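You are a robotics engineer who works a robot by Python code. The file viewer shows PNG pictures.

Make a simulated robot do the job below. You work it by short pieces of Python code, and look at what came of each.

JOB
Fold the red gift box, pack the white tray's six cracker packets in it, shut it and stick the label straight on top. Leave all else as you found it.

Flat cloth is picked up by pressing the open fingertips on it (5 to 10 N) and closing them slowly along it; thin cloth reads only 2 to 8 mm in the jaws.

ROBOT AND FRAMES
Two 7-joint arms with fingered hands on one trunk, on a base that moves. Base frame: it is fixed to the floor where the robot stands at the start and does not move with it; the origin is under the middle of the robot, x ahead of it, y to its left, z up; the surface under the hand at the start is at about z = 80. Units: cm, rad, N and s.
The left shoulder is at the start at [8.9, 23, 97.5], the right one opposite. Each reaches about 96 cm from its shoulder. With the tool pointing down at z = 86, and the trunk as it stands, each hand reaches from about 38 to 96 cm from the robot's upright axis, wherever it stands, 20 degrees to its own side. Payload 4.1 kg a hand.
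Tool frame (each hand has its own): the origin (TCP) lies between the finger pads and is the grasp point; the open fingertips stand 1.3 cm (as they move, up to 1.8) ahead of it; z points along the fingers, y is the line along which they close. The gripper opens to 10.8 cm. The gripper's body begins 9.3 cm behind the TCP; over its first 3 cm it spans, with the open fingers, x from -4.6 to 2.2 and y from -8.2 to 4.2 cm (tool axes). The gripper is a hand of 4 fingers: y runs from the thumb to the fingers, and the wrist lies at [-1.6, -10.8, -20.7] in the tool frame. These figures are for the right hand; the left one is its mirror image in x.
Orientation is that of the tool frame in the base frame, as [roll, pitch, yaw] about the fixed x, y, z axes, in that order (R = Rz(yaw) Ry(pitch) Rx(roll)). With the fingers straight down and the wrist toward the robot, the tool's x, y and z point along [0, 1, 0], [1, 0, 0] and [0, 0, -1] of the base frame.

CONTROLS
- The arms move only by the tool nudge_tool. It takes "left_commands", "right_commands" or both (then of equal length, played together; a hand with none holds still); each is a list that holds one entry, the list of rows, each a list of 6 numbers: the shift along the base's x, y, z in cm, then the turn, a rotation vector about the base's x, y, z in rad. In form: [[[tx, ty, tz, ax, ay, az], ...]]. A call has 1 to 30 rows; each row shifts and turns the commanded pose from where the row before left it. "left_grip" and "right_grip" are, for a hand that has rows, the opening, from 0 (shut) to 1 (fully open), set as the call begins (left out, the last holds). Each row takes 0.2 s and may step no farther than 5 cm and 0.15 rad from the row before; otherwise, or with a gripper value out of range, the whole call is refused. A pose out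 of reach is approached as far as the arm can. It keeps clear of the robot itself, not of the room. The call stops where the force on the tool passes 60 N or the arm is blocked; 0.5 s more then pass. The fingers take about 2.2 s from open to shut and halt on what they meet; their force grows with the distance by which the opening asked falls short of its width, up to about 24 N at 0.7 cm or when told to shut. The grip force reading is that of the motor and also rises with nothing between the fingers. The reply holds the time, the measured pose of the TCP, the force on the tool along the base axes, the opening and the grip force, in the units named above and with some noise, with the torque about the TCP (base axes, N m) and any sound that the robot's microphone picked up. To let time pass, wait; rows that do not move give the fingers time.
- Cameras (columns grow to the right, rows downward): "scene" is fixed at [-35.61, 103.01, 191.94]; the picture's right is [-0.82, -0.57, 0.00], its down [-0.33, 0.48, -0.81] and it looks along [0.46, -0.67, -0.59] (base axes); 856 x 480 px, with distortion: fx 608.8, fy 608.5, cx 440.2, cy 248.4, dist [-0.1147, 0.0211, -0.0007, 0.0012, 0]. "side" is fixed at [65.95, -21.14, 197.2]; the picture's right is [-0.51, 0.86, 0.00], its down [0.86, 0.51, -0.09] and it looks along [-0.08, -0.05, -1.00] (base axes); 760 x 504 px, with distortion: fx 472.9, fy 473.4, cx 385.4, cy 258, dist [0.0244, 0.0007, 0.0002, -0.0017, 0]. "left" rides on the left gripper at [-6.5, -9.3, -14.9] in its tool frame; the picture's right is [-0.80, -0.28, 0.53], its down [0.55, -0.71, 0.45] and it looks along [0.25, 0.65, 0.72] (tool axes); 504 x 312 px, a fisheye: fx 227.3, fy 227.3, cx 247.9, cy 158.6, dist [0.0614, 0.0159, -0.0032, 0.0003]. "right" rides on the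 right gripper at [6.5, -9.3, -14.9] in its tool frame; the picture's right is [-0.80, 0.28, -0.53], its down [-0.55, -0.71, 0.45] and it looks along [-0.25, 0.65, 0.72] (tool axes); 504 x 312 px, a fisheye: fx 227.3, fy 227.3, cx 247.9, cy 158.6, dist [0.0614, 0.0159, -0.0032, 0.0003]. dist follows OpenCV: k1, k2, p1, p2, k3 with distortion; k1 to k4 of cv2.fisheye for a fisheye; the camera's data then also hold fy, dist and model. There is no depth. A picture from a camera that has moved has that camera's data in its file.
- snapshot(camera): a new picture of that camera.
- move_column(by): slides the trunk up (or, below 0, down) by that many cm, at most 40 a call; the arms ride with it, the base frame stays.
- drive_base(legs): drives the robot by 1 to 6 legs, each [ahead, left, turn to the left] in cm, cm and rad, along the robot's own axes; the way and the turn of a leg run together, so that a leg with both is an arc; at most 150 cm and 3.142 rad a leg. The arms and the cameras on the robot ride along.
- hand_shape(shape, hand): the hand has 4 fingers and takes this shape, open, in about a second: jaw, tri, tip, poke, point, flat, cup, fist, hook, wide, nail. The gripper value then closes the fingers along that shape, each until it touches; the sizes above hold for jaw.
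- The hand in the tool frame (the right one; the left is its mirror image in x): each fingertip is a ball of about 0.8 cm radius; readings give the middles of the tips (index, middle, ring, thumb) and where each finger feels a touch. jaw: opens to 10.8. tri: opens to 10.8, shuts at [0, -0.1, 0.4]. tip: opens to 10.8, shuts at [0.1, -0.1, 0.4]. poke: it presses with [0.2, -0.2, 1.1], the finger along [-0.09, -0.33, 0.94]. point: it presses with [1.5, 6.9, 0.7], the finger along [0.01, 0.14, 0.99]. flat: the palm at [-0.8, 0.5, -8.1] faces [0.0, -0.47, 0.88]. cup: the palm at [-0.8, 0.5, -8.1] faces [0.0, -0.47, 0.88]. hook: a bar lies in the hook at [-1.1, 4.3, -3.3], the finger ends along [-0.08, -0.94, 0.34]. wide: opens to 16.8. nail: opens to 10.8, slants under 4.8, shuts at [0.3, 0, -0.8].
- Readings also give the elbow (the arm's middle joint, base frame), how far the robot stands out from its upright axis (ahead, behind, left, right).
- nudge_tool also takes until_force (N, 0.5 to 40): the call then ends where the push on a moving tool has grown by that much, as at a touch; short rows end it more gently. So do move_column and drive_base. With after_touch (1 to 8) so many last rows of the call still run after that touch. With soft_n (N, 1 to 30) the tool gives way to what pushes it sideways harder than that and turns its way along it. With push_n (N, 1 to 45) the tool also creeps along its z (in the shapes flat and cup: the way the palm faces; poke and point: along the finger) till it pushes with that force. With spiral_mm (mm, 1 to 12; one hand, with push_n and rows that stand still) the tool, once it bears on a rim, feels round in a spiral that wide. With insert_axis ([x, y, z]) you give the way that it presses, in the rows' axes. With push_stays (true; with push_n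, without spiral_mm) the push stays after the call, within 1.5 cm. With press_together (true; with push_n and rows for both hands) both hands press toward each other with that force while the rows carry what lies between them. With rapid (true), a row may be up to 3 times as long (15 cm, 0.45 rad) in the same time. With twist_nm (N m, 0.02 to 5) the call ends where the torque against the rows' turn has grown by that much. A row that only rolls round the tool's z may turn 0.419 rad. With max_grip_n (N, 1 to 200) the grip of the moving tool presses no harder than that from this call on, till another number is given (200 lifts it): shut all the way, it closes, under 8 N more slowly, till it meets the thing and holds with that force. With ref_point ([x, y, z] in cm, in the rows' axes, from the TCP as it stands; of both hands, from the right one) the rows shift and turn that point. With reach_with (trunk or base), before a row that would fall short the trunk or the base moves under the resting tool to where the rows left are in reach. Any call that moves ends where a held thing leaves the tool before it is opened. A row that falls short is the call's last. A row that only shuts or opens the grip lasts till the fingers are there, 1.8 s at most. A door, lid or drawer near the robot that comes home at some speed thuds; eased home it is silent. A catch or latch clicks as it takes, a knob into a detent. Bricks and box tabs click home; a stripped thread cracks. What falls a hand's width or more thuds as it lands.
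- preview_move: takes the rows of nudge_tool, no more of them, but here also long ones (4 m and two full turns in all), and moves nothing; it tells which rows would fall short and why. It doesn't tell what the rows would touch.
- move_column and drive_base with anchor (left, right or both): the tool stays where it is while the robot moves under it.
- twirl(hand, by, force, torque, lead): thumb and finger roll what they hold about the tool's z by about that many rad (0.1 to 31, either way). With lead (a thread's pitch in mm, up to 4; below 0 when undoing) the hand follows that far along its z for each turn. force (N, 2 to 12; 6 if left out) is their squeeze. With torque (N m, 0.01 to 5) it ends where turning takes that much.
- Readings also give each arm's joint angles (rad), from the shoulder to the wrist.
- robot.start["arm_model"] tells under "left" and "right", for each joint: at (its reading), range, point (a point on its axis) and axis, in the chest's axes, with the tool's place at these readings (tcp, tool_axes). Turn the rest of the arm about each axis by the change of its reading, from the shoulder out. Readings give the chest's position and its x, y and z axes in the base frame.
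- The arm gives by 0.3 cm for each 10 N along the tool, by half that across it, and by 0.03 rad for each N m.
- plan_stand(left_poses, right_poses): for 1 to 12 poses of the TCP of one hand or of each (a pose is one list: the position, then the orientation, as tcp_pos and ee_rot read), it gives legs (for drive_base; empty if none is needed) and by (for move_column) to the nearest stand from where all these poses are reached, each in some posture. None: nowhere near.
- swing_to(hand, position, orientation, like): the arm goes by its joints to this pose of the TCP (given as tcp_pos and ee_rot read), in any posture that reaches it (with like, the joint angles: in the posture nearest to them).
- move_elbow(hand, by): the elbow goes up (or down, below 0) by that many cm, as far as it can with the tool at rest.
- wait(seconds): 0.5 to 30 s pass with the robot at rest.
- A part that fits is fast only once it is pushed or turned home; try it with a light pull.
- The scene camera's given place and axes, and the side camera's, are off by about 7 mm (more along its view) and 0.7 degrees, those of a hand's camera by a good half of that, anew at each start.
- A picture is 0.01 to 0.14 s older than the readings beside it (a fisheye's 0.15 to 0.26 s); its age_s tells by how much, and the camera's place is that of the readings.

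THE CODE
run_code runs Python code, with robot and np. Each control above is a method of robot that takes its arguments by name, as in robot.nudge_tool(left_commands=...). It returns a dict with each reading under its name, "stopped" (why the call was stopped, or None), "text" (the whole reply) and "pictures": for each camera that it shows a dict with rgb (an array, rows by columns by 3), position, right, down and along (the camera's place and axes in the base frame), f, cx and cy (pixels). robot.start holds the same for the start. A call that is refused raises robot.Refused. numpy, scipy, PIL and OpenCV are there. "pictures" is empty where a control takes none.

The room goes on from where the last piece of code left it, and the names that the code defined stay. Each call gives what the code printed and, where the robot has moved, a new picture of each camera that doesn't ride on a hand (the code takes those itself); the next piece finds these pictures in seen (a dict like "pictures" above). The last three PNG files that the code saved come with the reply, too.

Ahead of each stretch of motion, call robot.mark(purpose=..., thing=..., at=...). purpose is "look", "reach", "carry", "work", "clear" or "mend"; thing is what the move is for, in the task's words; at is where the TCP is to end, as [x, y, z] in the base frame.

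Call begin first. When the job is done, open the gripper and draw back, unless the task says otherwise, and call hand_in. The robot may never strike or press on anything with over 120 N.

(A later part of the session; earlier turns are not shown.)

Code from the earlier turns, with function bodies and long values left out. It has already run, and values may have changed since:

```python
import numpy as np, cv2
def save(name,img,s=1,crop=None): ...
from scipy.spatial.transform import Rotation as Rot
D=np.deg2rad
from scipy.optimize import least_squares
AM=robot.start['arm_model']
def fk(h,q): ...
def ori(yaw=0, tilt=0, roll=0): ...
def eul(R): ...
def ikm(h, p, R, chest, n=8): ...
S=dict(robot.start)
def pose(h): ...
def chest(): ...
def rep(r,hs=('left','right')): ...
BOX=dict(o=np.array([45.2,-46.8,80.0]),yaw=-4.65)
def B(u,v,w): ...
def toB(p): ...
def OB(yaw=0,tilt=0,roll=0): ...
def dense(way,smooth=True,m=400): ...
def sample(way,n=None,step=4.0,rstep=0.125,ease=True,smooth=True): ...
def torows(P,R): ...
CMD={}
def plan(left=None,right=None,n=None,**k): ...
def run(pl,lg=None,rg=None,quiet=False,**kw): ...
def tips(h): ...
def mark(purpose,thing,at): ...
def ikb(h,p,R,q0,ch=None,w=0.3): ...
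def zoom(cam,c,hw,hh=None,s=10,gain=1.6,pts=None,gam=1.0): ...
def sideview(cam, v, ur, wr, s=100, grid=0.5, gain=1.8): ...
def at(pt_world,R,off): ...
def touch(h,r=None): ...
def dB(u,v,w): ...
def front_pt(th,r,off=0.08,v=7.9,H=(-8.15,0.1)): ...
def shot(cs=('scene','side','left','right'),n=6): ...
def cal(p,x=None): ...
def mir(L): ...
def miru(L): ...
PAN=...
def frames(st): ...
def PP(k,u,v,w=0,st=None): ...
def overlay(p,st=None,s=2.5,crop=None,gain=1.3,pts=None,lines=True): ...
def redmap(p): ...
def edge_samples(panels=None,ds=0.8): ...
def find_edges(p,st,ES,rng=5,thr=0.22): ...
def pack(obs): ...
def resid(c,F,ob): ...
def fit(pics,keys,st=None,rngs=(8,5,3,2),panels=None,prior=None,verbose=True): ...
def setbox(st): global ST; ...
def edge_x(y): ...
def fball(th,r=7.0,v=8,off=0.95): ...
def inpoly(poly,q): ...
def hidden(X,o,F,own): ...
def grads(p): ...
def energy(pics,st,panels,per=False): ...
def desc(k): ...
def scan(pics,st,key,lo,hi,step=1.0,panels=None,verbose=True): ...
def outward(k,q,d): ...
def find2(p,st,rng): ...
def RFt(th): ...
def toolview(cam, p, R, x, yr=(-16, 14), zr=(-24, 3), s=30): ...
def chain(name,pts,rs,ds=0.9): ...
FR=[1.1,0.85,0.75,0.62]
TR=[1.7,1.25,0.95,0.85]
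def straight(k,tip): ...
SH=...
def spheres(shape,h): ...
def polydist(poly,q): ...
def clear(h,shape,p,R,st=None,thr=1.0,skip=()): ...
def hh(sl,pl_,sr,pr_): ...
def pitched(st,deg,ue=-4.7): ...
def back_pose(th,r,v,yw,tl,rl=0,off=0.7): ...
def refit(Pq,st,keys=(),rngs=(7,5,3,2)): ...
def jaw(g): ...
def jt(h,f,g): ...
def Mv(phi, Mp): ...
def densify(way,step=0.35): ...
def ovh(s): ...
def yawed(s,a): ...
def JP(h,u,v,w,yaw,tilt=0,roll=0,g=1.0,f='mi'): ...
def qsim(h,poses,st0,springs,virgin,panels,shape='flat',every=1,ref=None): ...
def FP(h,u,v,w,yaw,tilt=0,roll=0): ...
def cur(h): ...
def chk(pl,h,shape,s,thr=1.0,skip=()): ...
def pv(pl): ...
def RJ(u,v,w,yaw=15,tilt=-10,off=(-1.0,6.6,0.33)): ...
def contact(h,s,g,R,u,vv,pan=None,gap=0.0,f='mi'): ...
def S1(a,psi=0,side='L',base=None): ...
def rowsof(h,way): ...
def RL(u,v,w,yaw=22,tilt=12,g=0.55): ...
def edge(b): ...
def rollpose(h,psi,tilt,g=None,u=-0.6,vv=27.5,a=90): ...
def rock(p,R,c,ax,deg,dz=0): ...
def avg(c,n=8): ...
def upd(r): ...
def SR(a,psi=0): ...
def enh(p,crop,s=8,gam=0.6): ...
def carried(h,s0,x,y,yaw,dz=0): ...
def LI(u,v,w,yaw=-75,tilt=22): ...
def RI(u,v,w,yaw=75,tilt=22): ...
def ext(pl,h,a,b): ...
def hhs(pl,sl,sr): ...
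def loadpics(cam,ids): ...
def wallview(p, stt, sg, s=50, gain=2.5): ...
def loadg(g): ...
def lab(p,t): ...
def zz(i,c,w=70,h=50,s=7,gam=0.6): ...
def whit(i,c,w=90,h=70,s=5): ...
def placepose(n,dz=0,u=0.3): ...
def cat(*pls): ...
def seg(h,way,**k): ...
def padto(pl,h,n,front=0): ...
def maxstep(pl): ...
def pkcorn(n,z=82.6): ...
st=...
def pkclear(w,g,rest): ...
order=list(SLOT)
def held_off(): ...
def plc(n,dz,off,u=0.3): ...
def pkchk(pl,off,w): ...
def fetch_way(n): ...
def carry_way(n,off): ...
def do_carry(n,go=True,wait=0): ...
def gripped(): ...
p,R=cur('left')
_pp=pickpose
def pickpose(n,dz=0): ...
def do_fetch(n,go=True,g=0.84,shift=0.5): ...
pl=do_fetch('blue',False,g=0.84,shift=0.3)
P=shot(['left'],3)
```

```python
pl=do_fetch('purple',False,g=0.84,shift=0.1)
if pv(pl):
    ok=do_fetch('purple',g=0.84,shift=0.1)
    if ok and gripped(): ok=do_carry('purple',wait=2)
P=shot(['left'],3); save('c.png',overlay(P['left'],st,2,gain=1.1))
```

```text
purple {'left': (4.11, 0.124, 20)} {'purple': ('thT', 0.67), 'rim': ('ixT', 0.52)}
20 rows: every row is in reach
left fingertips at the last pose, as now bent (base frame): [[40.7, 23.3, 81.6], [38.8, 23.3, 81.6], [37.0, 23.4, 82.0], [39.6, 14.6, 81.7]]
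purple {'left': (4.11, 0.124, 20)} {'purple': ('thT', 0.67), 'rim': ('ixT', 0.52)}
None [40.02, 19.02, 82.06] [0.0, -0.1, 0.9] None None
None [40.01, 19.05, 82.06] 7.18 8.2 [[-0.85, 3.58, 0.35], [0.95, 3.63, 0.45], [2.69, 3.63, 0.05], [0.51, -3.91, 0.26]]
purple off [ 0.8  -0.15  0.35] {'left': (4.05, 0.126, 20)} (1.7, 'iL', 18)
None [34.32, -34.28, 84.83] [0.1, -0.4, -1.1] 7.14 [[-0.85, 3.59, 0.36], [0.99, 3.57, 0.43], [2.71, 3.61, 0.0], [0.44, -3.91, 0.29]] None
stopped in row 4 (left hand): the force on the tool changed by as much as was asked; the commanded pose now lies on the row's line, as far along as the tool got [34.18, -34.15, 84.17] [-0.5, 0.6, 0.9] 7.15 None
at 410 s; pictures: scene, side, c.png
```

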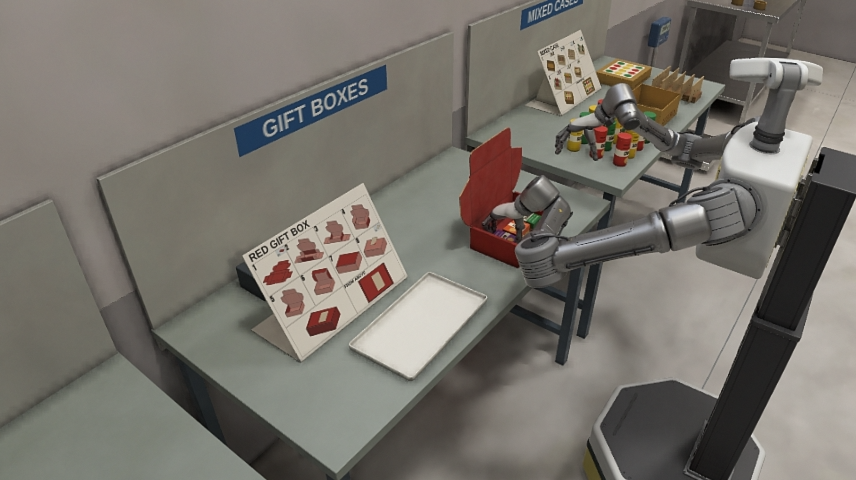

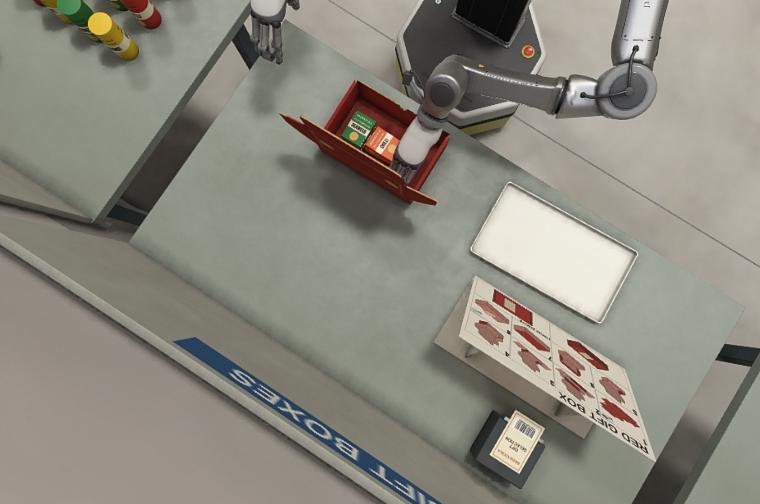

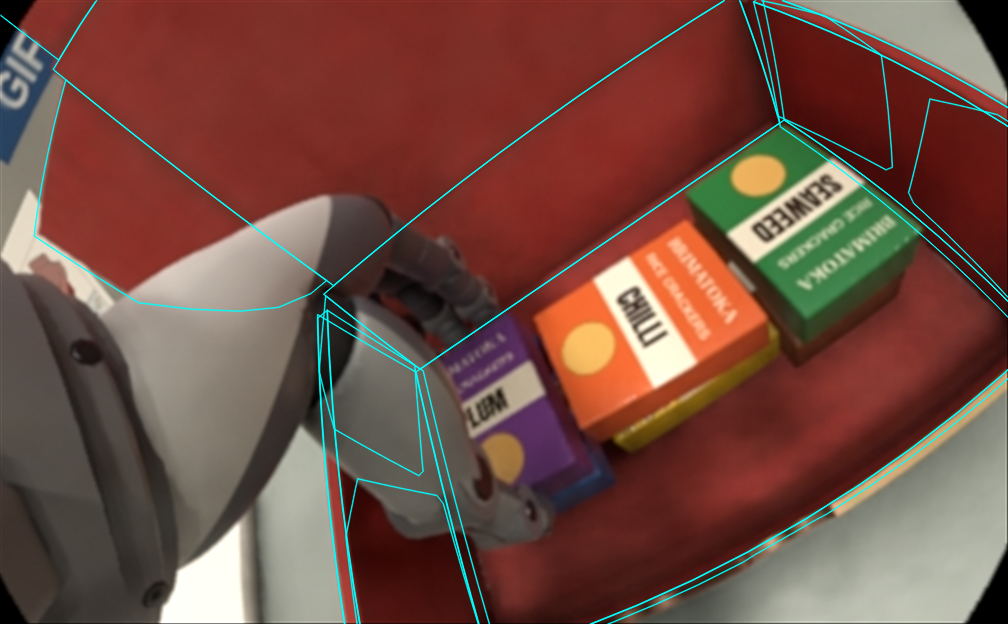

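```python
print(FR,TR, list(SH.keys())); print(BOX)
def LS(theta,back=90,psi=97,phi=4,s=None):
    s=dict(s or st); s.update(back=back,lid=180-theta-back,dL=psi,dR=psi,tuck=phi); return s
def flapframe(h,s):
    R,t=frames(s)['dL' if h=='left' else 'dR']; sg=1 if h=='left' else -1
    return t+R@[16.2,sg*12.1,0],R[:,0],sg*R[:,1],R[:,2]     # origin, e_s, a, n_in
def rv(ax,deg): return Rot.from_rotvec(np.asarray(ax)/np.linalg.norm(ax)*D(deg)).as_matrix()
def FA(h,s,g,sd,delta=0,rho=0,tau=0,gap=0.9,f='th',var='A'):
    o,es,a,n=flapframe(h,s)
    y=-n if var=='A' else n; z=-es; R=np.c_[np.cross(y,z),y,z]
    R=rv(np.cross(es,a),tau)@R            # lean the body toward the flap's free edge
    R=rv(np.cross(es,-n),rho)@R           # lean the body to the outer side
    R=rv(np.cross(a,n),delta)@R           # turn ahead in the fold's direction
    return at(o+sd[0]*es+sd[1]*a+gap*n,R,jt(h,f,g))
def inflap(h,s,w,g):
    o,es,a,n=flapframe(h,s); M=np.c_[es,a,n]
    return {f:np.round((w[0]+w[1]@jt(h,f,g)-o)@M,2).tolist() for f in ('ix','mi','ri','th')}
def CH(dx=0,dy=0,dz=0):
    c=chest(); return (c[0]+[dx,dy,dz],c[1])
def track(h,way,q0,ch):
    q=np.array(q0,float); out=[]
    for w in way:
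        q,e,m,el=ikb(h,w[0],w[1],q,ch); out.append((q.round(2),round(e,2),round(m,2),el))
    return out
th0=180-st['back']-st['lid']; print(th0)
def wayA(h,rho1=28):
    p0=st['dL' if h=='left' else 'dR']
    W=[FA(h,LS(th0,st['back'],p0),0.3,(12,1.5),10,0,0,2.0)]
    for psi,dl,rho in ((20,42,5),(40,42,15),(60,40,rho1),(97,0,rho1)): W.append(FA(h,LS(th0,st['back'],psi),0.3 if dl else 0,(12,1.2 if dl else 3.2),dl,rho))
    for t in (75,55,33): W.append(FA(h,LS(t,90,97),0,(12,3.2),0,rho1))
    return W
for dx,dz in ((0,0),(10,0),(10,12),(0,12),(18,12)):
    print('dx,dz',dx,dz)
    for h in ('left','right'):
        T=track(h,wayA(h),S[h+'_joint angles'],CH(dx,0,dz)); print(' ',h,[(t[1],t[2]) for t in T],T[3][0],T[-1][0])
```

```text
[1.1, 0.9, 0.8, 0.78] [1.7, 1.25, 0.95, 0.85] ['nailo', 'nail4', 'flat']
{'o': array([ 33.64996612, -40.66705625,  80.        ]), 'yaw': np.float64(-1.2793109622943792)}
94.06557232660877
dx,dz 0 0
  left [(np.float64(0.0), np.float64(0.69)), (np.float64(0.0), np.float64(0.5)), (np.float64(0.0), np.float64(0.47)), (np.float64(0.0), np.float64(0.47)), (np.float64(0.0), np.float64(0.45)), (np.float64(0.03), np.float64(0.0)), (np.float64(7.67), np.float64(0.0)), (np.float64(16.03), np.float64(0.0))] [ 1.69  0.65 -1.72  1.2   1.88 -1.47  2.53] [ 2.12  0.61 -2.57  1.91  1.63 -0.37  3.  ]
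  right [(np.float64(0.0), np.float64(0.74)), (np.float64(0.0), np.float64(0.49)), (np.float64(0.0), np.float64(0.46)), (np.float64(0.0), np.float64(0.4)), (np.float64(0.0), np.float64(0.39)), (np.float64(0.02), np.float64(0.0)), (np.float64(7.79), np.float64(0.0)), (np.float64(16.26), np.float64(0.0))] [ 1.71  0.62 -1.73  1.2   1.91 -1.46  2.6 ] [ 2.18  0.42 -2.57  1.86  1.89 -0.41  3.  ]
dx,dz 10 0
  left [(np.float64(0.0), np.float64(0.54)), (np.float64(0.0), np.float64(0.51)), (np.float64(0.0), np.float64(0.42)), (np.float64(0.0), np.float64(0.19)), (np.float64(0.0), np.float64(0.18)), (np.float64(2.46), np.float64(0.0)), (np.float64(10.35), np.float64(0.0)), (np.float64(0.0), np.float64(0.25))] [ 1.8   0.85 -1.82  1.72  1.89 -1.33  2.81] [-0.05  0.02 -0.59  2.27 -0.62 -1.41  2.16]
  right [(np.float64(0.0), np.float64(0.53)), (np.float64(0.0), np.float64(0.51)), (np.float64(0.0), np.float64(0.37)), (np.float64(0.01), np.float64(0.13)), (np.float64(0.01), np.float64(0.13)), (np.float64(2.35), np.float64(0.0)), (np.float64(10.11), np.float64(0.0)), (np.float64(13.35), np.float64(0.0))] [ 1.84  0.8  -1.86  1.72  1.93 -1.29  2.87] [ 2.83 -0.4  -2.57  2.34  2.86  0.2   3.  ]
dx,dz 10 12
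  left [(np.float64(0.0), np.float64(0.61)), (np.float64(0.0), np.float64(0.49)), (np.float64(0.0), np.float64(0.36)), (np.float64(0.01), np.float64(0.13)), (np.float64(0.01), np.float64(0.11)), (np.float64(0.01), np.float64(0.01)), (np.float64(0.0), np.float64(0.3)), (np.float64(0.0), np.float64(0.44))] [ 1.47  0.79 -1.67  1.67  1.61 -1.34  2.87] [-0.2   0.04 -0.55  1.98 -0.7  -1.02  2.35]
  right [(np.float64(0.0), np.float64(0.64)), (np.float64(0.0), np.float64(0.49)), (np.float64(0.0), np.float64(0.3)), (np.float64(0.01), np.float64(0.06)), (np.float64(0.01), np.float64(0.04)), (np.float64(0.01), np.float64(0.0)), (np.float64(0.01), np.float64(0.28)), (np.float64(0.0), np.float64(0.41))] [ 1.5   0.75 -1.7   1.67  1.64 -1.32  2.95] [-0.19  0.01 -0.62  1.94 -0.8  -1.07  2.45]
dx,dz 0 12
  left [(np.float64(0.0), np.float64(0.72)), (np.float64(0.0), np.float64(0.53)), (np.float64(0.0), np.float64(0.52)), (np.float64(0.0), np.float64(0.45)), (np.float64(0.0), np.float64(0.42)), (np.float64(0.01), np.float64(0.2)), (np.float64(0.0), np.float64(0.37)), (np.float64(0.0), np.float64(0.43))] [ 1.46  0.57 -1.62  1.12  1.67 -1.41  2.55] [ 0.05  0.03 -0.46  1.77 -0.59 -1.02  2.35]
  right [(np.float64(0.0), np.float64(0.77)), (np.float64(0.0), np.float64(0.52)), (np.float64(0.0), np.float64(0.51)), (np.float64(0.0), np.float64(0.38)), (np.float64(0.0), np.float64(0.36)), (np.float64(0.01), np.float64(0.16)), (np.float64(0.0), np.float64(0.35)), (np.float64(0.0), np.float64(0.39))] [ 1.48  0.54 -1.64  1.13  1.7  -1.4   2.62] [ 0.06 -0.01 -0.52  1.73 -0.68 -1.07  2.45]
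dx,dz 18 12
  left [(np.float64(0.0), np.float64(0.37)), (np.float64(0.0), np.float64(0.35)), (np.float64(0.01), np.float64(0.14)), (np.float64(0.02), np.float64(0.0)), (np.float64(0.02), np.float64(0.0)), (np.float64(0.77), np.float64(0.0)), (np.float64(0.01), np.float64(0.25)), (np.float64(0.0), np.float64(0.41))] [ 0.95  0.78 -1.02  1.97  1.27 -1.86  3.  ] [-0.42  0.06 -0.64  2.11 -0.82 -0.96  2.39]
  right [(np.float64(0.0), np.float64(0.37)), (np.float64(0.01), np.float64(0.29)), (np.float64(0.01), np.float64(0.07)), (np.float64(0.02), np.float64(0.0)), (np.float64(0.01), np.float64(0.0)), (np.float64(6.58), np.float64(0.0)), (np.float64(9.6), np.float64(0.0)), (np.float64(17.45), np.float64(0.0))] [ 2.02  0.54 -2.42  1.95  2.01 -0.64  3.  ] [ 2.57 -0.4  -2.57  2.31  2.86  0.25  3.  ]
at 410 s; pictures: none, as the robot has not moved
```

```python
def swivel_family(h,p,R,ch,n=40,seed=0):
    # sample IK solutions from many seeds; return joint vectors and elbow points
    lo,hi=np.array(AM[h]['range']).T; rng=np.random.default_rng(seed); out=[]
    pc=ch[1].T@(np.array(p)-ch[0]); Rc=ch[1].T@R
    for i in range(n):
        q0=lo+(hi-lo)*rng.uniform(0.1,0.9,7)
        def f(q):
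            a,B_,_=fk(h,q); return np.r_[a-pc,20*Rot.from_matrix(B_@Rc.T).as_rotvec()]
        s=least_squares(f,q0,bounds=(lo,hi),max_nfev=40)
        if s.cost<0.005: out.append((s.x,(fk(h,s.x)[2]@ch[1].T+ch[0])[3],np.min(np.minimum(s.x-lo,hi-s.x))))
    return out
def wayB(h,rho=0,tau=10):
    p0=st['dL' if h=='left' else 'dR']; sg=-1
    W=[FA(h,LS(th0,st['back'],p0),0.4,(12,6.0),25,0,tau,-2.0,var='B')]
    for psi,dl in ((20,50),(40,50),(55,45),(97,0)): W.append(FA(h,LS(th0,st['back'],psi),0.4 if dl else 0,(12,6.0 if dl else 5.0),dl,rho,tau,-0.9,var='B'))
    for t in (75,55,33): W.append(FA(h,LS(t,90,97),0,(12,5.0),0,rho,tau,-0.9,var='B'))
    return W
for dx,dz in ((0,0),(10,0),(10,12),(0,12),(18,12)):
    print('dx,dz',dx,dz)
    for h in ('left','right'):
        T=track(h,wayB(h),S[h+'_joint angles'],CH(dx,0,dz)); print(' ',h,[(float(t[1]),float(t[2])) for t in T],T[0][0],T[3][0],T[-1][0])
for w in wayA('left')[3:]:
    F_=swivel_family('left',w[0],w[1],CH(0,0,8),30); F_.sort(key=lambda x:x[1][2])
    print('A',np.round(toB(w[0]),1),[(int(x[1][2]),round(float(x[0][4]),1),round(float(x[0][6]),1)) for x in F_])
```

```text
dx,dz 0 0
  left [(1.5, 0.01), (1.81, 0.0), (4.95, 0.0), (6.66, 0.0), (6.84, 0.0), (14.68, 0.0), (20.63, 0.0), (22.35, 0.0)] [ 1.47  0.38 -0.64  0.37  1.6  -2.   -2.16] [ 1.61  0.28 -1.93  0.03  2.86 -1.61 -1.41] [ 1.05  0.4  -0.88  0.03  2.86 -1.69 -3.  ]
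  right [(2.3, 0.0), (2.45, 0.0), (5.55, 0.0), (7.19, 0.0), (7.29, 0.0), (15.17, 0.0), (21.36, 0.0), (23.34, 0.0)] [ 1.49  0.34 -0.7   0.37  1.63 -2.01 -2.25] [ 1.62  0.24 -1.94  0.03  2.86 -1.59 -1.35] [ 1.06  0.35 -0.86  0.03  2.86 -1.65 -3.  ]
dx,dz 10 0
  left [(0.0, 0.4), (0.0, 0.79), (0.0, 1.05), (0.0, 0.82), (0.0, 0.84), (0.01, 0.51), (0.01, 0.3), (0.01, 0.33)] [ 1.49  0.81 -1.69  0.94 -0.6   1.61  0.87] [ 1.44  1.1  -1.53  1.56 -0.99  0.79  2.18] [-0.13  0.28 -0.08  2.19 -2.24  0.82  1.34]
  right [(0.01, 0.28), (0.0, 0.71), (0.0, 0.65), (0.0, 0.55), (0.0, 0.54), (0.0, 0.17), (0.01, 0.12), (0.0, 0.26)] [ 1.42  0.75 -1.2   1.17  2.27 -1.73 -1.91] [ 1.17  1.02 -1.04  1.97  1.57 -1.   -0.27] [ 0.47  0.97 -1.31  2.25 -0.71 -0.76  0.32]
dx,dz 10 12
  left [(0.0, 0.47), (0.0, 0.86), (0.0, 1.13), (0.0, 0.89), (0.0, 0.91), (0.0, 0.66), (0.0, 0.49), (0.0, 0.66)] [ 1.31  0.71 -1.64  0.81 -0.7   1.54  0.77] [ 1.2   1.   -1.47  1.47 -1.11  0.7   2.11] [-0.17  0.42 -0.34  1.86 -1.93  0.37  0.98]
  right [(0.0, 0.35), (0.0, 0.79), (0.0, 0.72), (0.0, 0.62), (0.0, 0.61), (0.0, 0.32), (0.0, 0.35), (0.0, 0.62)] [ 1.26  0.65 -1.19  1.07  2.12 -1.66 -2.03] [ 0.96  0.91 -1.06  1.89  1.37 -0.93 -0.34] [ 0.12  0.73 -1.01  1.9  -1.01 -0.39  0.36]
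dx,dz 0 12
  left [(2.89, 0.0), (0.01, 0.41), (0.0, 0.81), (0.0, 0.97), (0.0, 0.98), (0.0, 0.93), (0.0, 0.71), (0.0, 0.89)] [ 1.4   0.4  -2.57  0.22  0.19  1.68  0.46] [ 1.19  0.77 -1.33  1.   -1.04  0.92  1.88] [ 0.12  0.51 -0.46  1.62 -1.82  0.26  1.06]
  right [(3.15, 0.17), (1.49, 0.0), (4.59, 0.0), (6.26, 0.0), (6.35, 0.0), (13.85, 0.0), (18.94, 0.0), (19.31, 0.0)] [ 1.34  0.3  -0.76  0.37  1.59 -1.84 -2.35] [ 1.45  0.19 -1.94  0.03  2.86 -1.42 -1.46] [ 0.92  0.27  0.4   0.03  1.58 -1.47 -3.  ]
dx,dz 18 12
  left [(0.0, 0.56), (0.0, 0.64), (0.0, 0.45), (0.0, 0.37), (0.0, 0.36), (0.0, 0.18), (0.0, 0.21), (0.0, 0.51)] [ 1.11  0.91 -1.12  1.6   2.1  -1.45 -1.73] [ 0.82  1.04 -1.    2.15  1.29 -0.94 -0.27] [ 0.    0.88 -1.04  2.01 -1.3  -0.39  0.61]
  right [(0.0, 0.51), (0.0, 0.6), (0.0, 0.42), (0.0, 0.35), (0.0, 0.34), (0.0, 0.16), (0.0, 0.19), (0.0, 0.49)] [ 1.17  0.84 -1.18  1.54  2.12 -1.5  -1.83] [ 0.84  1.   -1.04  2.17  1.19 -0.94 -0.15] [-0.    0.79 -1.08  2.02 -1.18 -0.48  0.43]
A [ 8.8 14.2 19. ] [(113, 2.4, -1.8), (115, -0.6, 1.7), (119, 1.1, 2.5), (119, -1.0, 1.6), (120, -1.2, 1.6), (126, -1.7, -1.0), (127, -1.7, -1.0), (128, -1.6, -1.0), (128, -1.6, -1.0), (128, 1.4, -2.0), (129, -1.4, -1.0), (129, -2.1, 1.6), (130, -2.1, 1.6), (130, 1.7, 2.6), (131, -1.2, -1.0), (132, -1.1, -1.0), (134, -0.8, -1.1)]
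A [ 7.4 11.7 19.8] [(114, -0.6, 1.7), (117, 1.0, 2.5), (117, -0.9, 1.6), (124, 1.6, -2.1), (126, -1.7, 1.5), (126, 1.5, 2.6), (129, 1.6, 2.6), (130, -1.5, -1.0), (131, -1.3, -1.0), (132, -2.2, 1.6), (132, -1.2, -1.0)]
A [ 2.2 11.7 18.5] [(101, -0.4, 1.8), (102, 2.5, -1.8), (104, -0.6, 1.6), (104, -0.6, 1.6), (104, -0.7, 1.6), (107, -2.7, -1.0), (119, -2.2, -0.6), (123, 1.1, 3.0), (126, -1.9, -0.5), (127, -1.9, -0.5), (131, -1.8, -0.4), (133, -1.7, -0.4), (134, -1.7, -0.4)]
A [-1.1 11.7 15.7] [(96, 2.7, -1.8), (96, -0.5, 1.7), (100, 0.2, 2.6), (102, -2.9, -0.8), (108, 0.4, 3.0), (108, -2.7, -0.5), (109, 0.4, 3.0), (118, 0.5, -3.0), (121, -2.4, -0.2), (121, -2.4, -0.2), (123, 0.6, -2.9), (124, -2.4, -0.1), (127, -2.3, 0.0), (129, -2.3, 0.0)]
A [-3.3 11.7 11.6] [(93, -0.6, 1.8), (98, -0.3, 3.0), (105, -0.2, -3.0), (114, -0.1, -2.6), (127, -2.9, 0.7), (127, -2.9, 0.7), (127, -2.9, 0.7), (127, -2.9, 0.7), (127, -2.9, 0.7), (127, -2.9, 0.7), (127, -2.9, 0.7)]
at 410 s; pictures: none, as the robot has not moved
```

```python
def wayA2(h,rho1=30,tau=0,tend=36,g=0.3):
    p0=st['dL' if h=='left' else 'dR']; W=[]
    W.append(FA(h,LS(th0,st['back'],p0),g,(12,1.5),10,0,0,2.0))
    for k in np.linspace(0,1,8):
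        psi=p0+(60-p0)*k; W.append(FA(h,LS(th0,st['back'],psi),g,(12,1.2),42,rho1*k,tau*k))
    W.append(FA(h,LS(th0,st['back'],97),0,(12,3.2),0,rho1,tau))
    for k in np.linspace(0,1,13)[1:]:
        t=th0+(tend-th0)*k; W.append(FA(h,LS(t,min(90,st['back']+(th0-t)),97),0,(12,3.2),0,rho1,tau))
    return W
import time
for dx,dz,rho,tau in ((0,12,30,0),(0,20,30,0),(-4,16,30,0),(4,20,30,0),(0,16,40,-10),(0,16,25,-10),(0,16,30,15)):
    T=track('right',wayA2('right',rho,tau),S['right_joint angles'],CH(dx,0,dz)); Q=np.array([t[0] for t in T])
    print(dx,dz,rho,tau,'err',max(t[1] for t in T),'minmargin',min(t[2] for t in T),'maxjump',np.abs(np.diff(Q[9:],axis=0)).max().round(2))
    print('   q1',Q[9:,0],'\n   q7',Q[9:,6],'\n   q6',Q[9:,5])
```

```text
0 12 30 0 err 0.01 minmargin 0.08 maxjump 0.63
   q1 [1.5  1.43 1.25 1.05 0.85 0.59 0.49 0.42 0.35 0.28 0.21 0.15 0.09] 
   q7 [2.64 2.8  2.89 2.89 2.8  2.32 2.18 2.19 2.22 2.25 2.28 2.33 2.38] 
   q6 [-1.37 -1.36 -1.49 -1.64 -1.79 -1.93 -1.84 -1.75 -1.65 -1.54 -1.41 -1.28
 -1.13]
0 20 30 0 err 0.0 minmargin 0.21 maxjump 0.44
   q1 [1.31 1.17 0.95 0.73 0.56 0.48 0.41 0.34 0.27 0.21 0.15 0.09 0.04] 
   q7 [2.6  2.73 2.73 2.55 2.28 2.25 2.25 2.27 2.29 2.32 2.37 2.42 2.49] 
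   q6 [-1.38 -1.46 -1.62 -1.77 -1.79 -1.72 -1.64 -1.54 -1.43 -1.31 -1.18 -1.04
 -0.89]
-4 16 30 0 err 0.08 minmargin 0.22 maxjump 0.45
   q1 [1.39 1.34 1.16 0.95 0.74 0.62 0.54 0.47 0.4  0.33 0.27 0.21 0.16] 
   q7 [2.44 2.63 2.73 2.68 2.44 2.25 2.24 2.25 2.27 2.3  2.34 2.38 2.44] 
   q6 [-1.43 -1.39 -1.5  -1.66 -1.78 -1.76 -1.68 -1.6  -1.5  -1.39 -1.27 -1.13
 -0.99]
4 20 30 0 err 0.01 minmargin 0.15 maxjump 0.53
   q1 [ 1.28  1.09  0.89  0.66  0.46  0.39  0.31  0.24  0.18  0.11  0.05 -0.01
 -0.06] 
   q7 [2.75 2.83 2.82 2.64 2.24 2.22 2.23 2.25 2.28 2.31 2.36 2.41 2.49] 
   q6 [-1.38 -1.52 -1.68 -1.83 -1.86 -1.78 -1.69 -1.58 -1.47 -1.34 -1.2  -1.05
 -0.9 ]
0 16 40 -10 err 0.0 minmargin 0.35 maxjump 0.27
   q1 [1.36 1.33 1.24 1.07 0.89 0.73 0.59 0.46 0.38 0.3  0.24 0.17 0.11] 
   q7 [2.3  2.46 2.59 2.65 2.64 2.57 2.43 2.28 2.19 2.16 2.14 2.15 2.16] 
   q6 [-1.4  -1.3  -1.29 -1.39 -1.51 -1.6  -1.66 -1.65 -1.58 -1.48 -1.36 -1.23
 -1.09]
0 16 25 -10 err 0.01 minmargin 0.12 maxjump 0.5
   q1 [1.44 1.45 1.42 1.3  1.12 0.92 0.64 0.48 0.41 0.34 0.27 0.21 0.15] 
   q7 [2.33 2.53 2.7  2.81 2.84 2.79 2.48 2.13 2.16 2.19 2.23 2.27 2.33] 
   q6 [-1.54 -1.43 -1.38 -1.45 -1.59 -1.73 -1.89 -1.82 -1.74 -1.64 -1.53 -1.41
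 -1.29]
0 16 30 15 err 0.01 minmargin 0.1 maxjump 0.19
   q1 [ 0.81  0.71  0.61  0.54  0.46  0.39  0.32  0.25  0.18  0.12  0.06  0.01
 -0.03] 
   q7 [2.25 2.26 2.27 2.29 2.31 2.34 2.37 2.41 2.45 2.51 2.57 2.67 2.8 ] 
   q6 [-1.9  -1.89 -1.85 -1.79 -1.71 -1.63 -1.52 -1.41 -1.29 -1.15 -1.   -0.84
 -0.68]
at 410 s; pictures: none, as the robot has not moved
```

```python
for dx,dz,rho,tau in ((0,21,22,0),(0,21,22,10),(0,21,22,18),(-5,21,22,0),(-5,21,22,10),(0,21,27,5),(5,21,22,15)):
    T=track('right',wayA2('right',rho,tau),S['right_joint angles'],CH(dx,0,dz)); Q=np.array([t[0] for t in T])
    print(dx,dz,rho,tau,'err',max(t[1] for t in T),'margins',[float(t[2]) for t in T],'maxjump',np.abs(np.diff(Q[9:],axis=0)).max().round(2))
    print('   q1',Q[:,0],'\n   q7',Q[:,6],'\n   q6',Q[:,5])
```

```text
0 21 22 0 err 0.01 margins [0.82, 0.59, 0.57, 0.55, 0.54, 0.53, 0.52, 0.52, 0.42, 0.4, 0.24, 0.21, 0.16, 0.19, 0.26, 0.33, 0.37, 0.37, 0.38, 0.37, 0.36, 0.35] maxjump 0.57
   q1 [1.04 1.17 1.22 1.26 1.28 1.3  1.31 1.31 1.31 1.34 1.24 1.04 0.75 0.58
 0.5  0.43 0.36 0.29 0.23 0.17 0.12 0.07] 
   q7 [1.39 1.88 1.98 2.06 2.14 2.23 2.33 2.45 2.58 2.6  2.76 2.79 2.55 2.2
 2.23 2.26 2.3  2.34 2.4  2.46 2.54 2.63] 
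   q6 [-1.19 -1.42 -1.44 -1.46 -1.47 -1.48 -1.49 -1.48 -1.47 -1.45 -1.49 -1.65
 -1.85 -1.81 -1.75 -1.68 -1.59 -1.49 -1.38 -1.26 -1.14 -1.01]
0 21 22 10 err 0.01 margins [0.82, 0.59, 0.57, 0.55, 0.54, 0.52, 0.49, 0.36, 0.2, 0.17, 0.17, 0.19, 0.24, 0.3, 0.34, 0.35, 0.35, 0.35, 0.35, 0.34, 0.24, 0.08] maxjump 0.17
   q1 [1.04 1.17 1.21 1.23 1.24 1.24 1.23 1.18 0.91 0.87 0.75 0.65 0.57 0.49
 0.42 0.35 0.28 0.22 0.16 0.11 0.06 0.03] 
   q7 [1.39 1.88 2.   2.11 2.24 2.37 2.51 2.65 2.43 2.24 2.23 2.25 2.27 2.3
 2.34 2.38 2.43 2.49 2.56 2.65 2.76 2.92] 
   q6 [-1.19 -1.42 -1.44 -1.46 -1.47 -1.48 -1.5  -1.54 -1.8  -1.83 -1.84 -1.82
 -1.77 -1.7  -1.63 -1.54 -1.44 -1.33 -1.21 -1.09 -0.96 -0.84]
0 21 22 18 err 1.08 margins [0.82, 0.59, 0.57, 0.55, 0.52, 0.48, 0.39, 0.26, 0.27, 0.22, 0.23, 0.27, 0.32, 0.33, 0.33, 0.33, 0.33, 0.33, 0.28, 0.15, 0.0, 0.0] maxjump 0.38
   q1 [ 1.04  1.17  1.19  1.2   1.19  1.15  1.06  0.84  0.82  0.78  0.68  0.58
  0.5   0.43  0.36  0.29  0.23  0.17  0.11  0.07  0.03 -0.05] 
   q7 [1.39 1.88 2.01 2.14 2.29 2.42 2.52 2.21 2.31 2.29 2.3  2.33 2.36 2.4
 2.44 2.5  2.56 2.63 2.73 2.85 3.   3.  ] 
   q6 [-1.19 -1.42 -1.44 -1.46 -1.49 -1.53 -1.62 -1.75 -1.74 -1.79 -1.77 -1.74
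 -1.68 -1.6  -1.52 -1.42 -1.32 -1.2  -1.08 -0.96 -0.83 -0.46]
-5 21 22 0 err 1.77 margins [0.78, 0.59, 0.38, 0.34, 0.34, 0.33, 0.33, 0.33, 0.33, 0.34, 0.47, 0.37, 0.26, 0.29, 0.34, 0.39, 0.39, 0.38, 0.38, 0.37, 0.36, 0.34] maxjump 0.64
   q1 [1.09 1.22 1.33 1.36 1.36 1.36 1.36 1.35 1.34 1.36 1.27 1.1  0.84 0.72
 0.64 0.56 0.49 0.42 0.36 0.3  0.25 0.2 ] 
   q7 [1.23 1.67 1.71 1.78 1.88 1.98 2.08 2.2  2.31 2.26 2.53 2.63 2.39 2.26
 2.27 2.3  2.33 2.37 2.42 2.48 2.55 2.65] 
   q6 [-1.08 -1.26 -1.2  -1.21 -1.26 -1.3  -1.34 -1.37 -1.39 -1.42 -1.47 -1.59
 -1.75 -1.72 -1.67 -1.6  -1.53 -1.44 -1.33 -1.22 -1.1  -0.97]
-5 21 22 10 err 0.25 margins [0.78, 0.59, 0.49, 0.38, 0.35, 0.35, 0.35, 0.42, 0.49, 0.46, 0.3, 0.3, 0.33, 0.36, 0.36, 0.36, 0.36, 0.35, 0.34, 0.33, 0.22, 0.06] maxjump 0.7
   q1 [1.09 1.22 1.27 1.33 1.35 1.35 1.34 1.3  1.23 1.17 0.93 0.79 0.7  0.62
 0.55 0.48 0.41 0.35 0.29 0.23 0.19 0.16] 
   q7 [1.23 1.67 1.75 1.82 1.93 2.05 2.18 2.34 2.51 2.53 2.37 2.3  2.32 2.34
 2.37 2.41 2.46 2.51 2.58 2.67 2.78 2.94] 
   q6 [-1.08 -1.26 -1.26 -1.23 -1.25 -1.28 -1.32 -1.38 -1.47 -1.55 -1.7  -1.71
 -1.68 -1.62 -1.56 -1.48 -1.39 -1.29 -1.17 -1.05 -0.93 -0.81]
0 21 27 5 err 0.01 margins [0.82, 0.59, 0.57, 0.56, 0.56, 0.56, 0.56, 0.44, 0.3, 0.29, 0.27, 0.19, 0.21, 0.27, 0.35, 0.39, 0.39, 0.39, 0.39, 0.37, 0.35, 0.32] maxjump 0.52
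   q1 [1.04 1.17 1.22 1.25 1.26 1.27 1.26 1.24 1.18 1.22 1.   0.74 0.59 0.52
 0.44 0.37 0.3  0.24 0.17 0.12 0.06 0.02] 
   q7 [1.39 1.88 1.98 2.08 2.18 2.29 2.42 2.56 2.71 2.71 2.73 2.51 2.26 2.27
 2.28 2.31 2.34 2.38 2.43 2.49 2.57 2.68] 
   q6 [-1.19 -1.42 -1.43 -1.44 -1.45 -1.45 -1.45 -1.45 -1.48 -1.46 -1.64 -1.82
 -1.8  -1.73 -1.66 -1.57 -1.47 -1.36 -1.23 -1.1  -0.96 -0.8 ]
5 21 22 15 err 0.2 margins [0.74, 0.52, 0.51, 0.5, 0.48, 0.42, 0.29, 0.22, 0.12, 0.1, 0.13, 0.17, 0.23, 0.31, 0.32, 0.33, 0.34, 0.34, 0.34, 0.24, 0.09, 0.0] maxjump 0.4
   q1 [ 1.01  1.19  1.21  1.21  1.2   1.17  1.1   0.97  0.69  0.66  0.57  0.47
  0.4   0.32  0.25  0.19  0.12  0.06  0.   -0.05 -0.09 -0.19] 
   q7 [1.53 2.06 2.19 2.32 2.45 2.58 2.71 2.78 2.24 2.19 2.22 2.25 2.28 2.33
 2.37 2.43 2.49 2.56 2.65 2.76 2.91 3.  ] 
   q6 [-1.26 -1.49 -1.5  -1.51 -1.53 -1.56 -1.62 -1.74 -1.88 -1.91 -1.88 -1.84
 -1.77 -1.7  -1.61 -1.51 -1.39 -1.27 -1.15 -1.02 -0.9  -0.53]
at 410 s; pictures: none, as the robot has not moved
```

```python
p,R=cur('left')
mark('clear','purple cracker packet',p+[0,0,20])
r=run(rowsof('left',[(p,R),(p-0.1*R[:,1],R)]),lg=0.86,max_grip_n=200,quiet=True); print(r['stopped'],S['left_opening'],S.get('left_touch'))
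if not S.get('left_touch'):
    r=upd(robot.move_column(by=20)); CMD.clear(); rep(r); print(S['trunk travel left (down, up)'],S['chest position'])
Pb=shot(['side','scene','left','right'],6)
save('a.png',overlay(Pb['side'],st,5,(260,40,480,220),1.3))
save('c.png',np.vstack([overlay(Pb['left'],st,2,gain=1.1),overlay(Pb['right'],st,2,gain=1.1)]))
```

```text
None 9.34 None
t 414.7 stopped: None
  left [34.23, -34.08, 104.07] [3.14, -0.004, 1.553] F [-0.2, -0.1, -0.5] op 9.34 0.1 q [0.993, 0.677, -1.306, 1.831, 0.473, -1.318, 1.459]
  right [28.09, -67.94, 120.0] [-3.137, -0.008, 1.687] F [0.6, -0.9, 0.4] op 10.38 0.1 q [0.597, 0.805, -0.379, 2.225, 0.716, -1.712, 0.778]
[-91.8, 2.2] [-32.01, -41.91, 141.1]
at 415 s; pictures: scene, side, a.png, c.png
```

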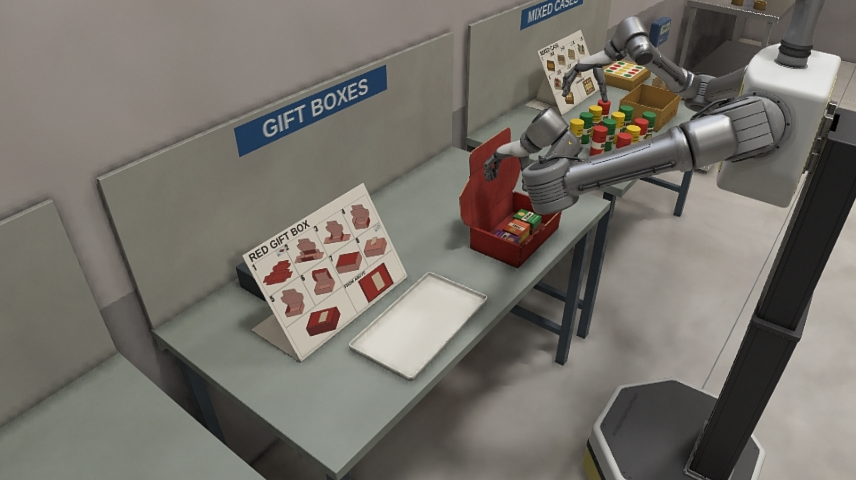

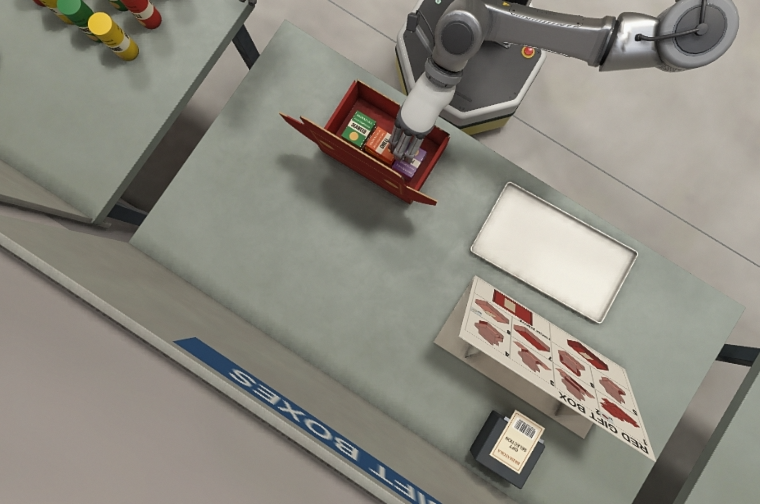

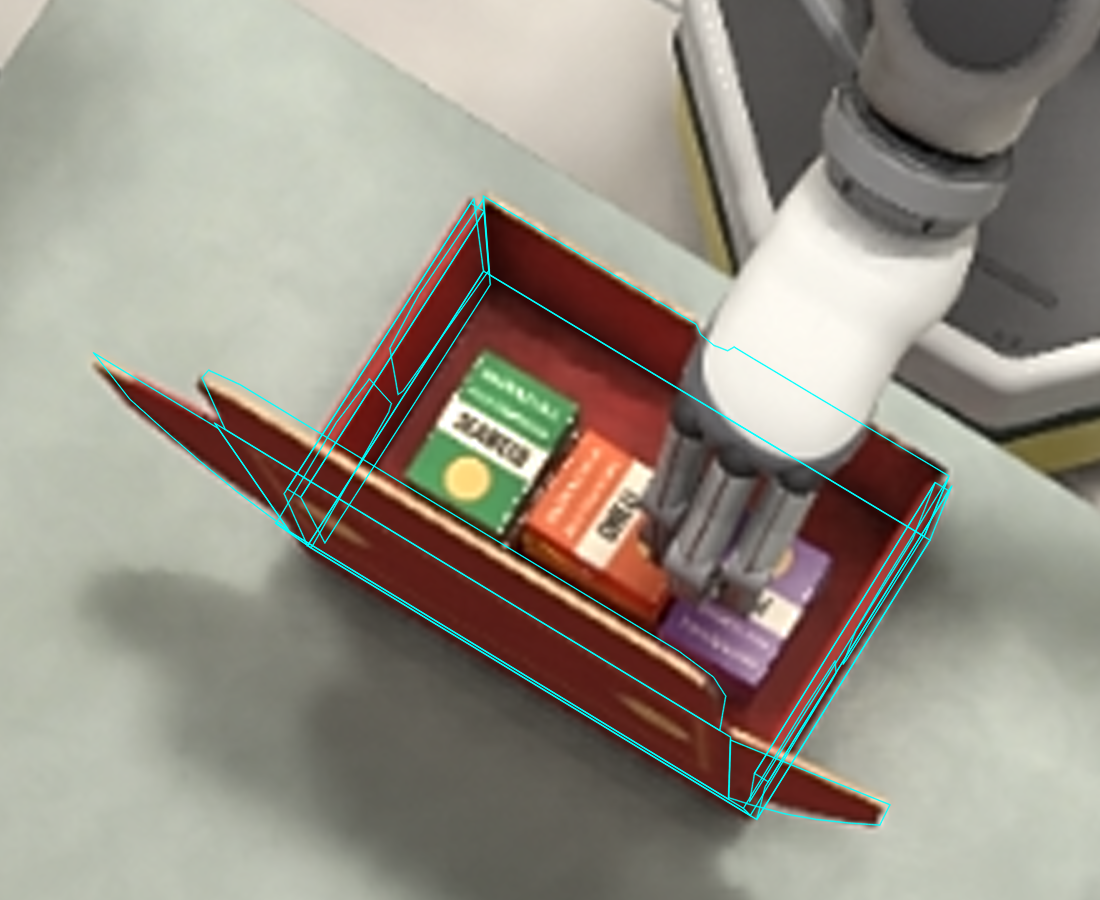

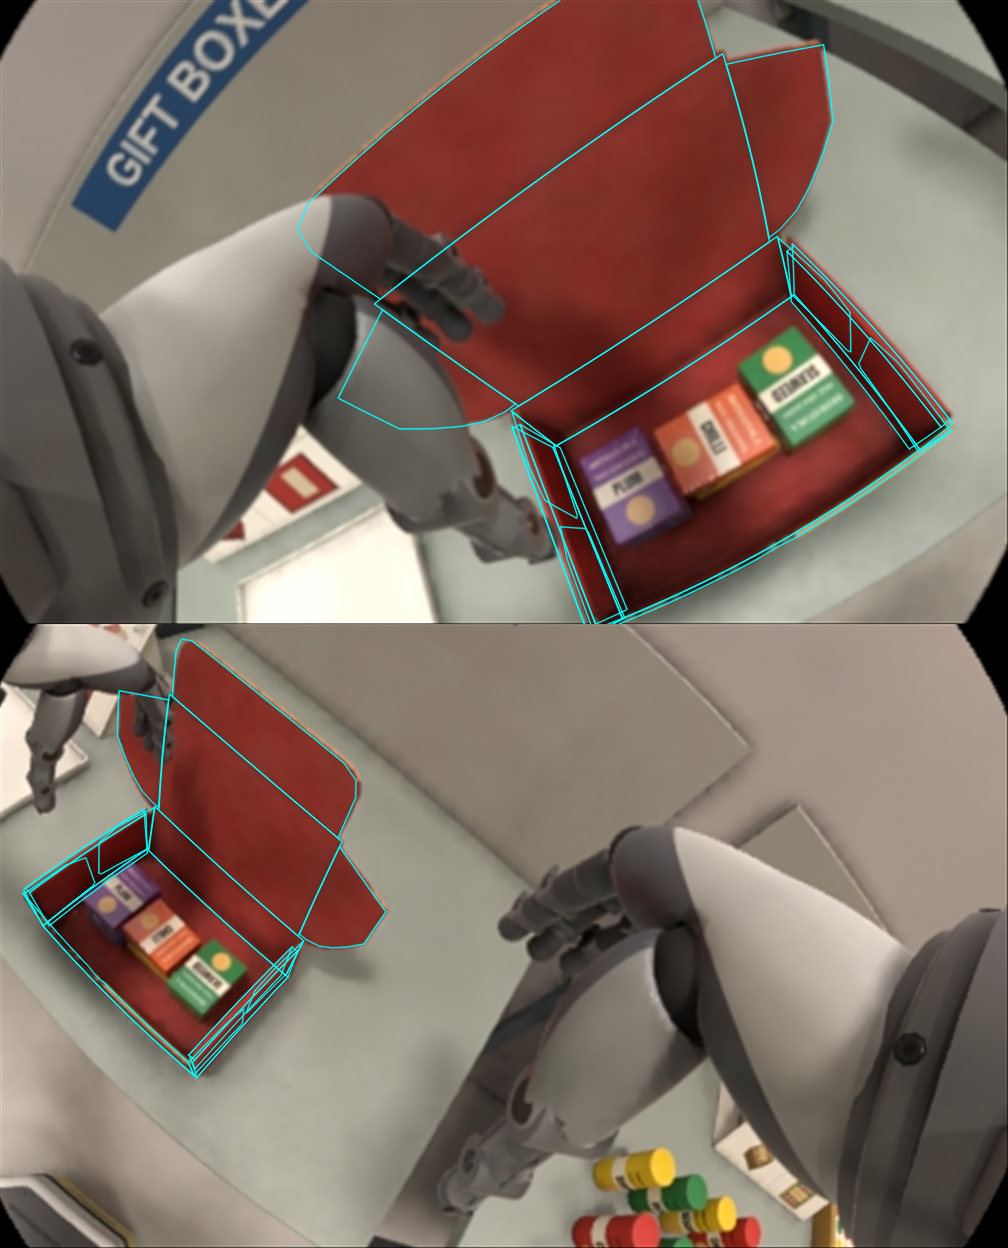

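```python
pics=list(Pb.values())
st=fit(pics,['x','y','yaw','front','back','lid','dL','dR','tuck'],st,panels=['oL','oR','front','back','dL','dR','tuck','lid'],rngs=(4,3,2)); setbox(st)
th0=180-st['back']-st['lid']; print(th0)
from scipy.optimize import brentq
def gapto(h,w,g,s,pan,names):
    nm,Pn_,rs=spheres(jaw(g),h); X=w[0]+Pn_@w[1].T; Rk,t=frames(s)[pan]; q=(X-t)@Rk
    d=np.hypot(polydist(PAN[pan][3],q[:,:2]),q[:,2])-rs-0.09
    idx=[i for i,n in enumerate(nm) if n[:2] in names]; i=idx[int(np.argmin(d[idx]))]; return d[i],nm[i]
def couple(h,s,g,sd,rho,tau):
    f=lambda dl: inflap(h,s,FA(h,s,g,sd,dl,rho,tau,0.93),g)['ri'][2]+0.87
    dl=brentq(f,-10,70); return FA(h,s,g,sd,dl,rho,tau,0.93),dl
G1=0.2
for h in ('left','right'):
    p0=st['dL' if h=='left' else 'dR']
    for psi,rho,tau in ((p0,3,10),(30,10,8),(45,17,6),(60,22,4),(75,24,3)):
        s=LS(th0,st['back'],psi,st['tuck']); w,dl=couple(h,s,G1,(12.3,2.2),rho,tau)
        print(h,round(psi),round(dl,1),inflap(h,s,w,G1),'|',clear(h,jaw(G1),w[0],w[1],s,1.0))
    s=LS(th0,st['back'],96,st['tuck']); w=FA(h,s,0.02,(12.3,3.3),0,24,3,0.9); print(h,'pinch',inflap(h,s,w,0.02),'|',clear(h,jaw(0.02),w[0],w[1],s,1.2))
    s=LS(40,90,96); w=FA(h,s,0.02,(12.3,3.3),0,24,3,0.9); print(h,'low',toB(w[0]).round(1),'|',clear(h,jaw(0.02),w[0],w[1],s,2.0))
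s=LS(40,90,96); print(hh(jaw(0),FA('left',s,0.02,(12.3,3.3),0,24,3,0.9),jaw(0),FA('right',s,0.02,(12.3,3.3),0,24,3,0.9)))
```

```text
[140, 120, 73, 117] {'x': np.float64(33.6), 'y': np.float64(-40.89), 'yaw': np.float64(-0.87), 'front': np.float64(87.94), 'back': np.float64(79.95), 'lid': np.float64(4.88), 'dL': np.float64(11.74), 'dR': np.float64(2.73), 'tuck': np.float64(6.37)} res 0.38
95.17250821624599
left 12 31.5 {'ix': [12.12, 3.36, -2.82], 'mi': [11.79, 4.95, -1.83], 'ri': [11.87, 6.52, -0.87], 'th': [12.3, 2.2, 0.93]} | thT-dL -0.0, riT-dL -0.0, miT-dL 0.9
left 30 30.8 {'ix': [11.62, 3.28, -2.79], 'mi': [11.36, 4.88, -1.79], 'ri': [11.51, 6.47, -0.87], 'th': [12.3, 2.2, 0.93]} | thT-dL -0.0, riT-dL -0.0, miT-dL 0.9
left 45 29.6 {'ix': [11.14, 3.15, -2.7], 'mi': [10.95, 4.76, -1.72], 'ri': [11.15, 6.39, -0.87], 'th': [12.3, 2.2, 0.93]} | thT-dL -0.0, riT-dL -0.0, miT-dL 0.8
left 60 28.6 {'ix': [10.8, 3.03, -2.61], 'mi': [10.67, 4.67, -1.66], 'ri': [10.93, 6.32, -0.87], 'th': [12.3, 2.2, 0.93]} | thT-dL -0.0, riT-dL -0.0, miT-dL 0.8
left 75 28.3 {'ix': [10.66, 2.98, -2.56], 'mi': [10.57, 4.63, -1.62], 'ri': [10.85, 6.29, -0.87], 'th': [12.3, 2.2, 0.93]} | th1-dL -0.1, riT-dL -0.0, miT-dL 0.7
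left pinch {'ix': [11.42, 2.48, -0.8], 'mi': [11.33, 4.37, -0.76], 'ri': [11.61, 6.19, -0.89], 'th': [12.3, 3.3, 0.9]} | miT-dL -0.1, ixT-dL -0.1, thT-dL -0.1, riT-dL 0.0
left low [-3.1 11.9 13.1] | miT-dL -0.1, ixT-dL -0.1, th2-dL -0.1, riT-dL 0.0, ixT-lid 1.7, riT-sL 1.8, riT-iL 1.8, th0-tuck 1.9, riT-oL 1.9
right 3 31.5 {'ix': [12.12, 3.36, -2.82], 'mi': [11.79, 4.95, -1.83], 'ri': [11.87, 6.52, -0.87], 'th': [12.3, 2.2, 0.93]} | thT-dR -0.0, riT-dR -0.0, miT-dR 0.9
right 30 30.8 {'ix': [11.62, 3.28, -2.79], 'mi': [11.36, 4.88, -1.79], 'ri': [11.51, 6.47, -0.87], 'th': [12.3, 2.2, 0.93]} | thT-dR -0.0, riT-dR -0.0, miT-dR 0.9
right 45 29.6 {'ix': [11.14, 3.15, -2.7], 'mi': [10.95, 4.76, -1.72], 'ri': [11.15, 6.39, -0.87], 'th': [12.3, 2.2, 0.93]} | thT-dR -0.0, riT-dR -0.0, miT-dR 0.8
right 60 28.6 {'ix': [10.8, 3.03, -2.61], 'mi': [10.67, 4.67, -1.66], 'ri': [10.93, 6.32, -0.87], 'th': [12.3, 2.2, 0.93]} | thT-dR -0.0, riT-dR -0.0, miT-dR 0.8
right 75 28.3 {'ix': [10.66, 2.98, -2.56], 'mi': [10.57, 4.63, -1.62], 'ri': [10.85, 6.29, -0.87], 'th': [12.3, 2.2, 0.93]} | th1-dR -0.1, riT-dR -0.0, miT-dR 0.7
right pinch {'ix': [11.42, 2.48, -0.8], 'mi': [11.33, 4.37, -0.76], 'ri': [11.61, 6.19, -0.89], 'th': [12.3, 3.3, 0.9]} | miT-dR -0.1, ixT-dR -0.1, th2-dR -0.1, riT-dR 0.0
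right low [ -3.1 -11.9  13.1] | miT-dR -0.1, ixT-dR -0.1, th2-dR -0.1, riT-dR 0.0, ixT-lid 1.7, riT-sR 1.8, riT-iR 1.8, th0-tuck 1.9, riT-oR 1.9
('wristT', 'wristT', 9.8)
at 415 s; pictures: none, as the robot has not moved
```

```python
RHO,TAU,PSI=24,3,96
def p1_ways(h):
    p0=st['dL' if h=='left' else 'dR']; b=st['back']; tk=st['tuck']
    s0=LS(th0,b,p0,tk); d0=4
    pre=FA(h,s0,G1,(17.6,2.2),d0,2,10,1.75); ins=FA(h,s0,G1,(12.3,1.9),d0+3,2,10,1.7)
    fold=[]
    for k in np.linspace(0,1,7):
        psi=p0+(68-p0)*k; w,dl=couple(h,LS(th0,b,psi,tk),G1,(12.3,1.75),3+(RHO-3)*k,10+(TAU-10)*k); fold.append(w)
    sp=LS(th0,b,PSI,tk); pin=FA(h,sp,0.02,(12.3,3.3),0,RHO,TAU,0.55)
    low=[]
    for t in (85,75,65,55,47,40): low.append(FA(h,LS(t,min(90,b+0.62*(th0-t)),PSI,tk),0.02,(12.2,3.3),0,RHO,TAU,0.55))
    return pre,ins,fold,pin,low
W={h:p1_ways(h) for h in ('left','right')}
pL,RL_=cur('left'); pR,RR=cur('right')
pre=W['left'][0]
wL=[(pL+[-0.5,5,2.0],ori(3)),(np.array([37.0,-22.5,106.8]),Rot.from_matrix([ori(3),pre[1]]).mean().as_matrix()),(pre[0]+[-0.5,1.5,0.6],pre[1]),pre]
wR=[W['right'][0]]
pl=plan(left=wL,right=wR,step=3.0)
print(maxstep(pl)); n=len(pl['left'][0])-1
for i in range(n+1):
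    g=max(0.2,0.86-0.085*i); gr=max(0.2,1-0.085*i)
    print(i,clear('left',jaw(g),pl['left'][0][i],pl['left'][1][i].as_matrix(),st,1.5),'|',clear('right',jaw(gr),pl['right'][0][i],pl['right'][1][i].as_matrix(),st,1.5))
full={h:(np.array([cur(h)[0]]+[w[0] for w in [W[h][0],W[h][1]]+W[h][2]+[W[h][3]]+W[h][4]]),Rot.from_matrix(np.array([cur(h)[1]]+[w[1] for w in [W[h][0],W[h][1]]+W[h][2]+[W[h][3]]+W[h][4]]))) for h in W}
pv(full)
```

```text
{'left': (2.49, 0.057, 11), 'right': (2.76, 0.035, 11)}
0  | 
1  | 
2  | 
3  | 
4  | 
5  | 
6  | 
7  | 
8  | 
9  | 
10  | 
11  | 
16 rows: every row is in reach
left fingertips at the last pose, as now bent (base frame): [[32.9, -23.9, 91.8], [31.7, -24.1, 90.3], [30.4, -24.0, 89.0], [29.1, -33.7, 94.2]]
right fingertips at the last pose, as now bent (base frame): [[32.6, -58.5, 91.6], [31.4, -58.3, 90.1], [30.1, -58.2, 88.8], [28.6, -47.3, 94.5]]
at 415 s; pictures: scene, side
```

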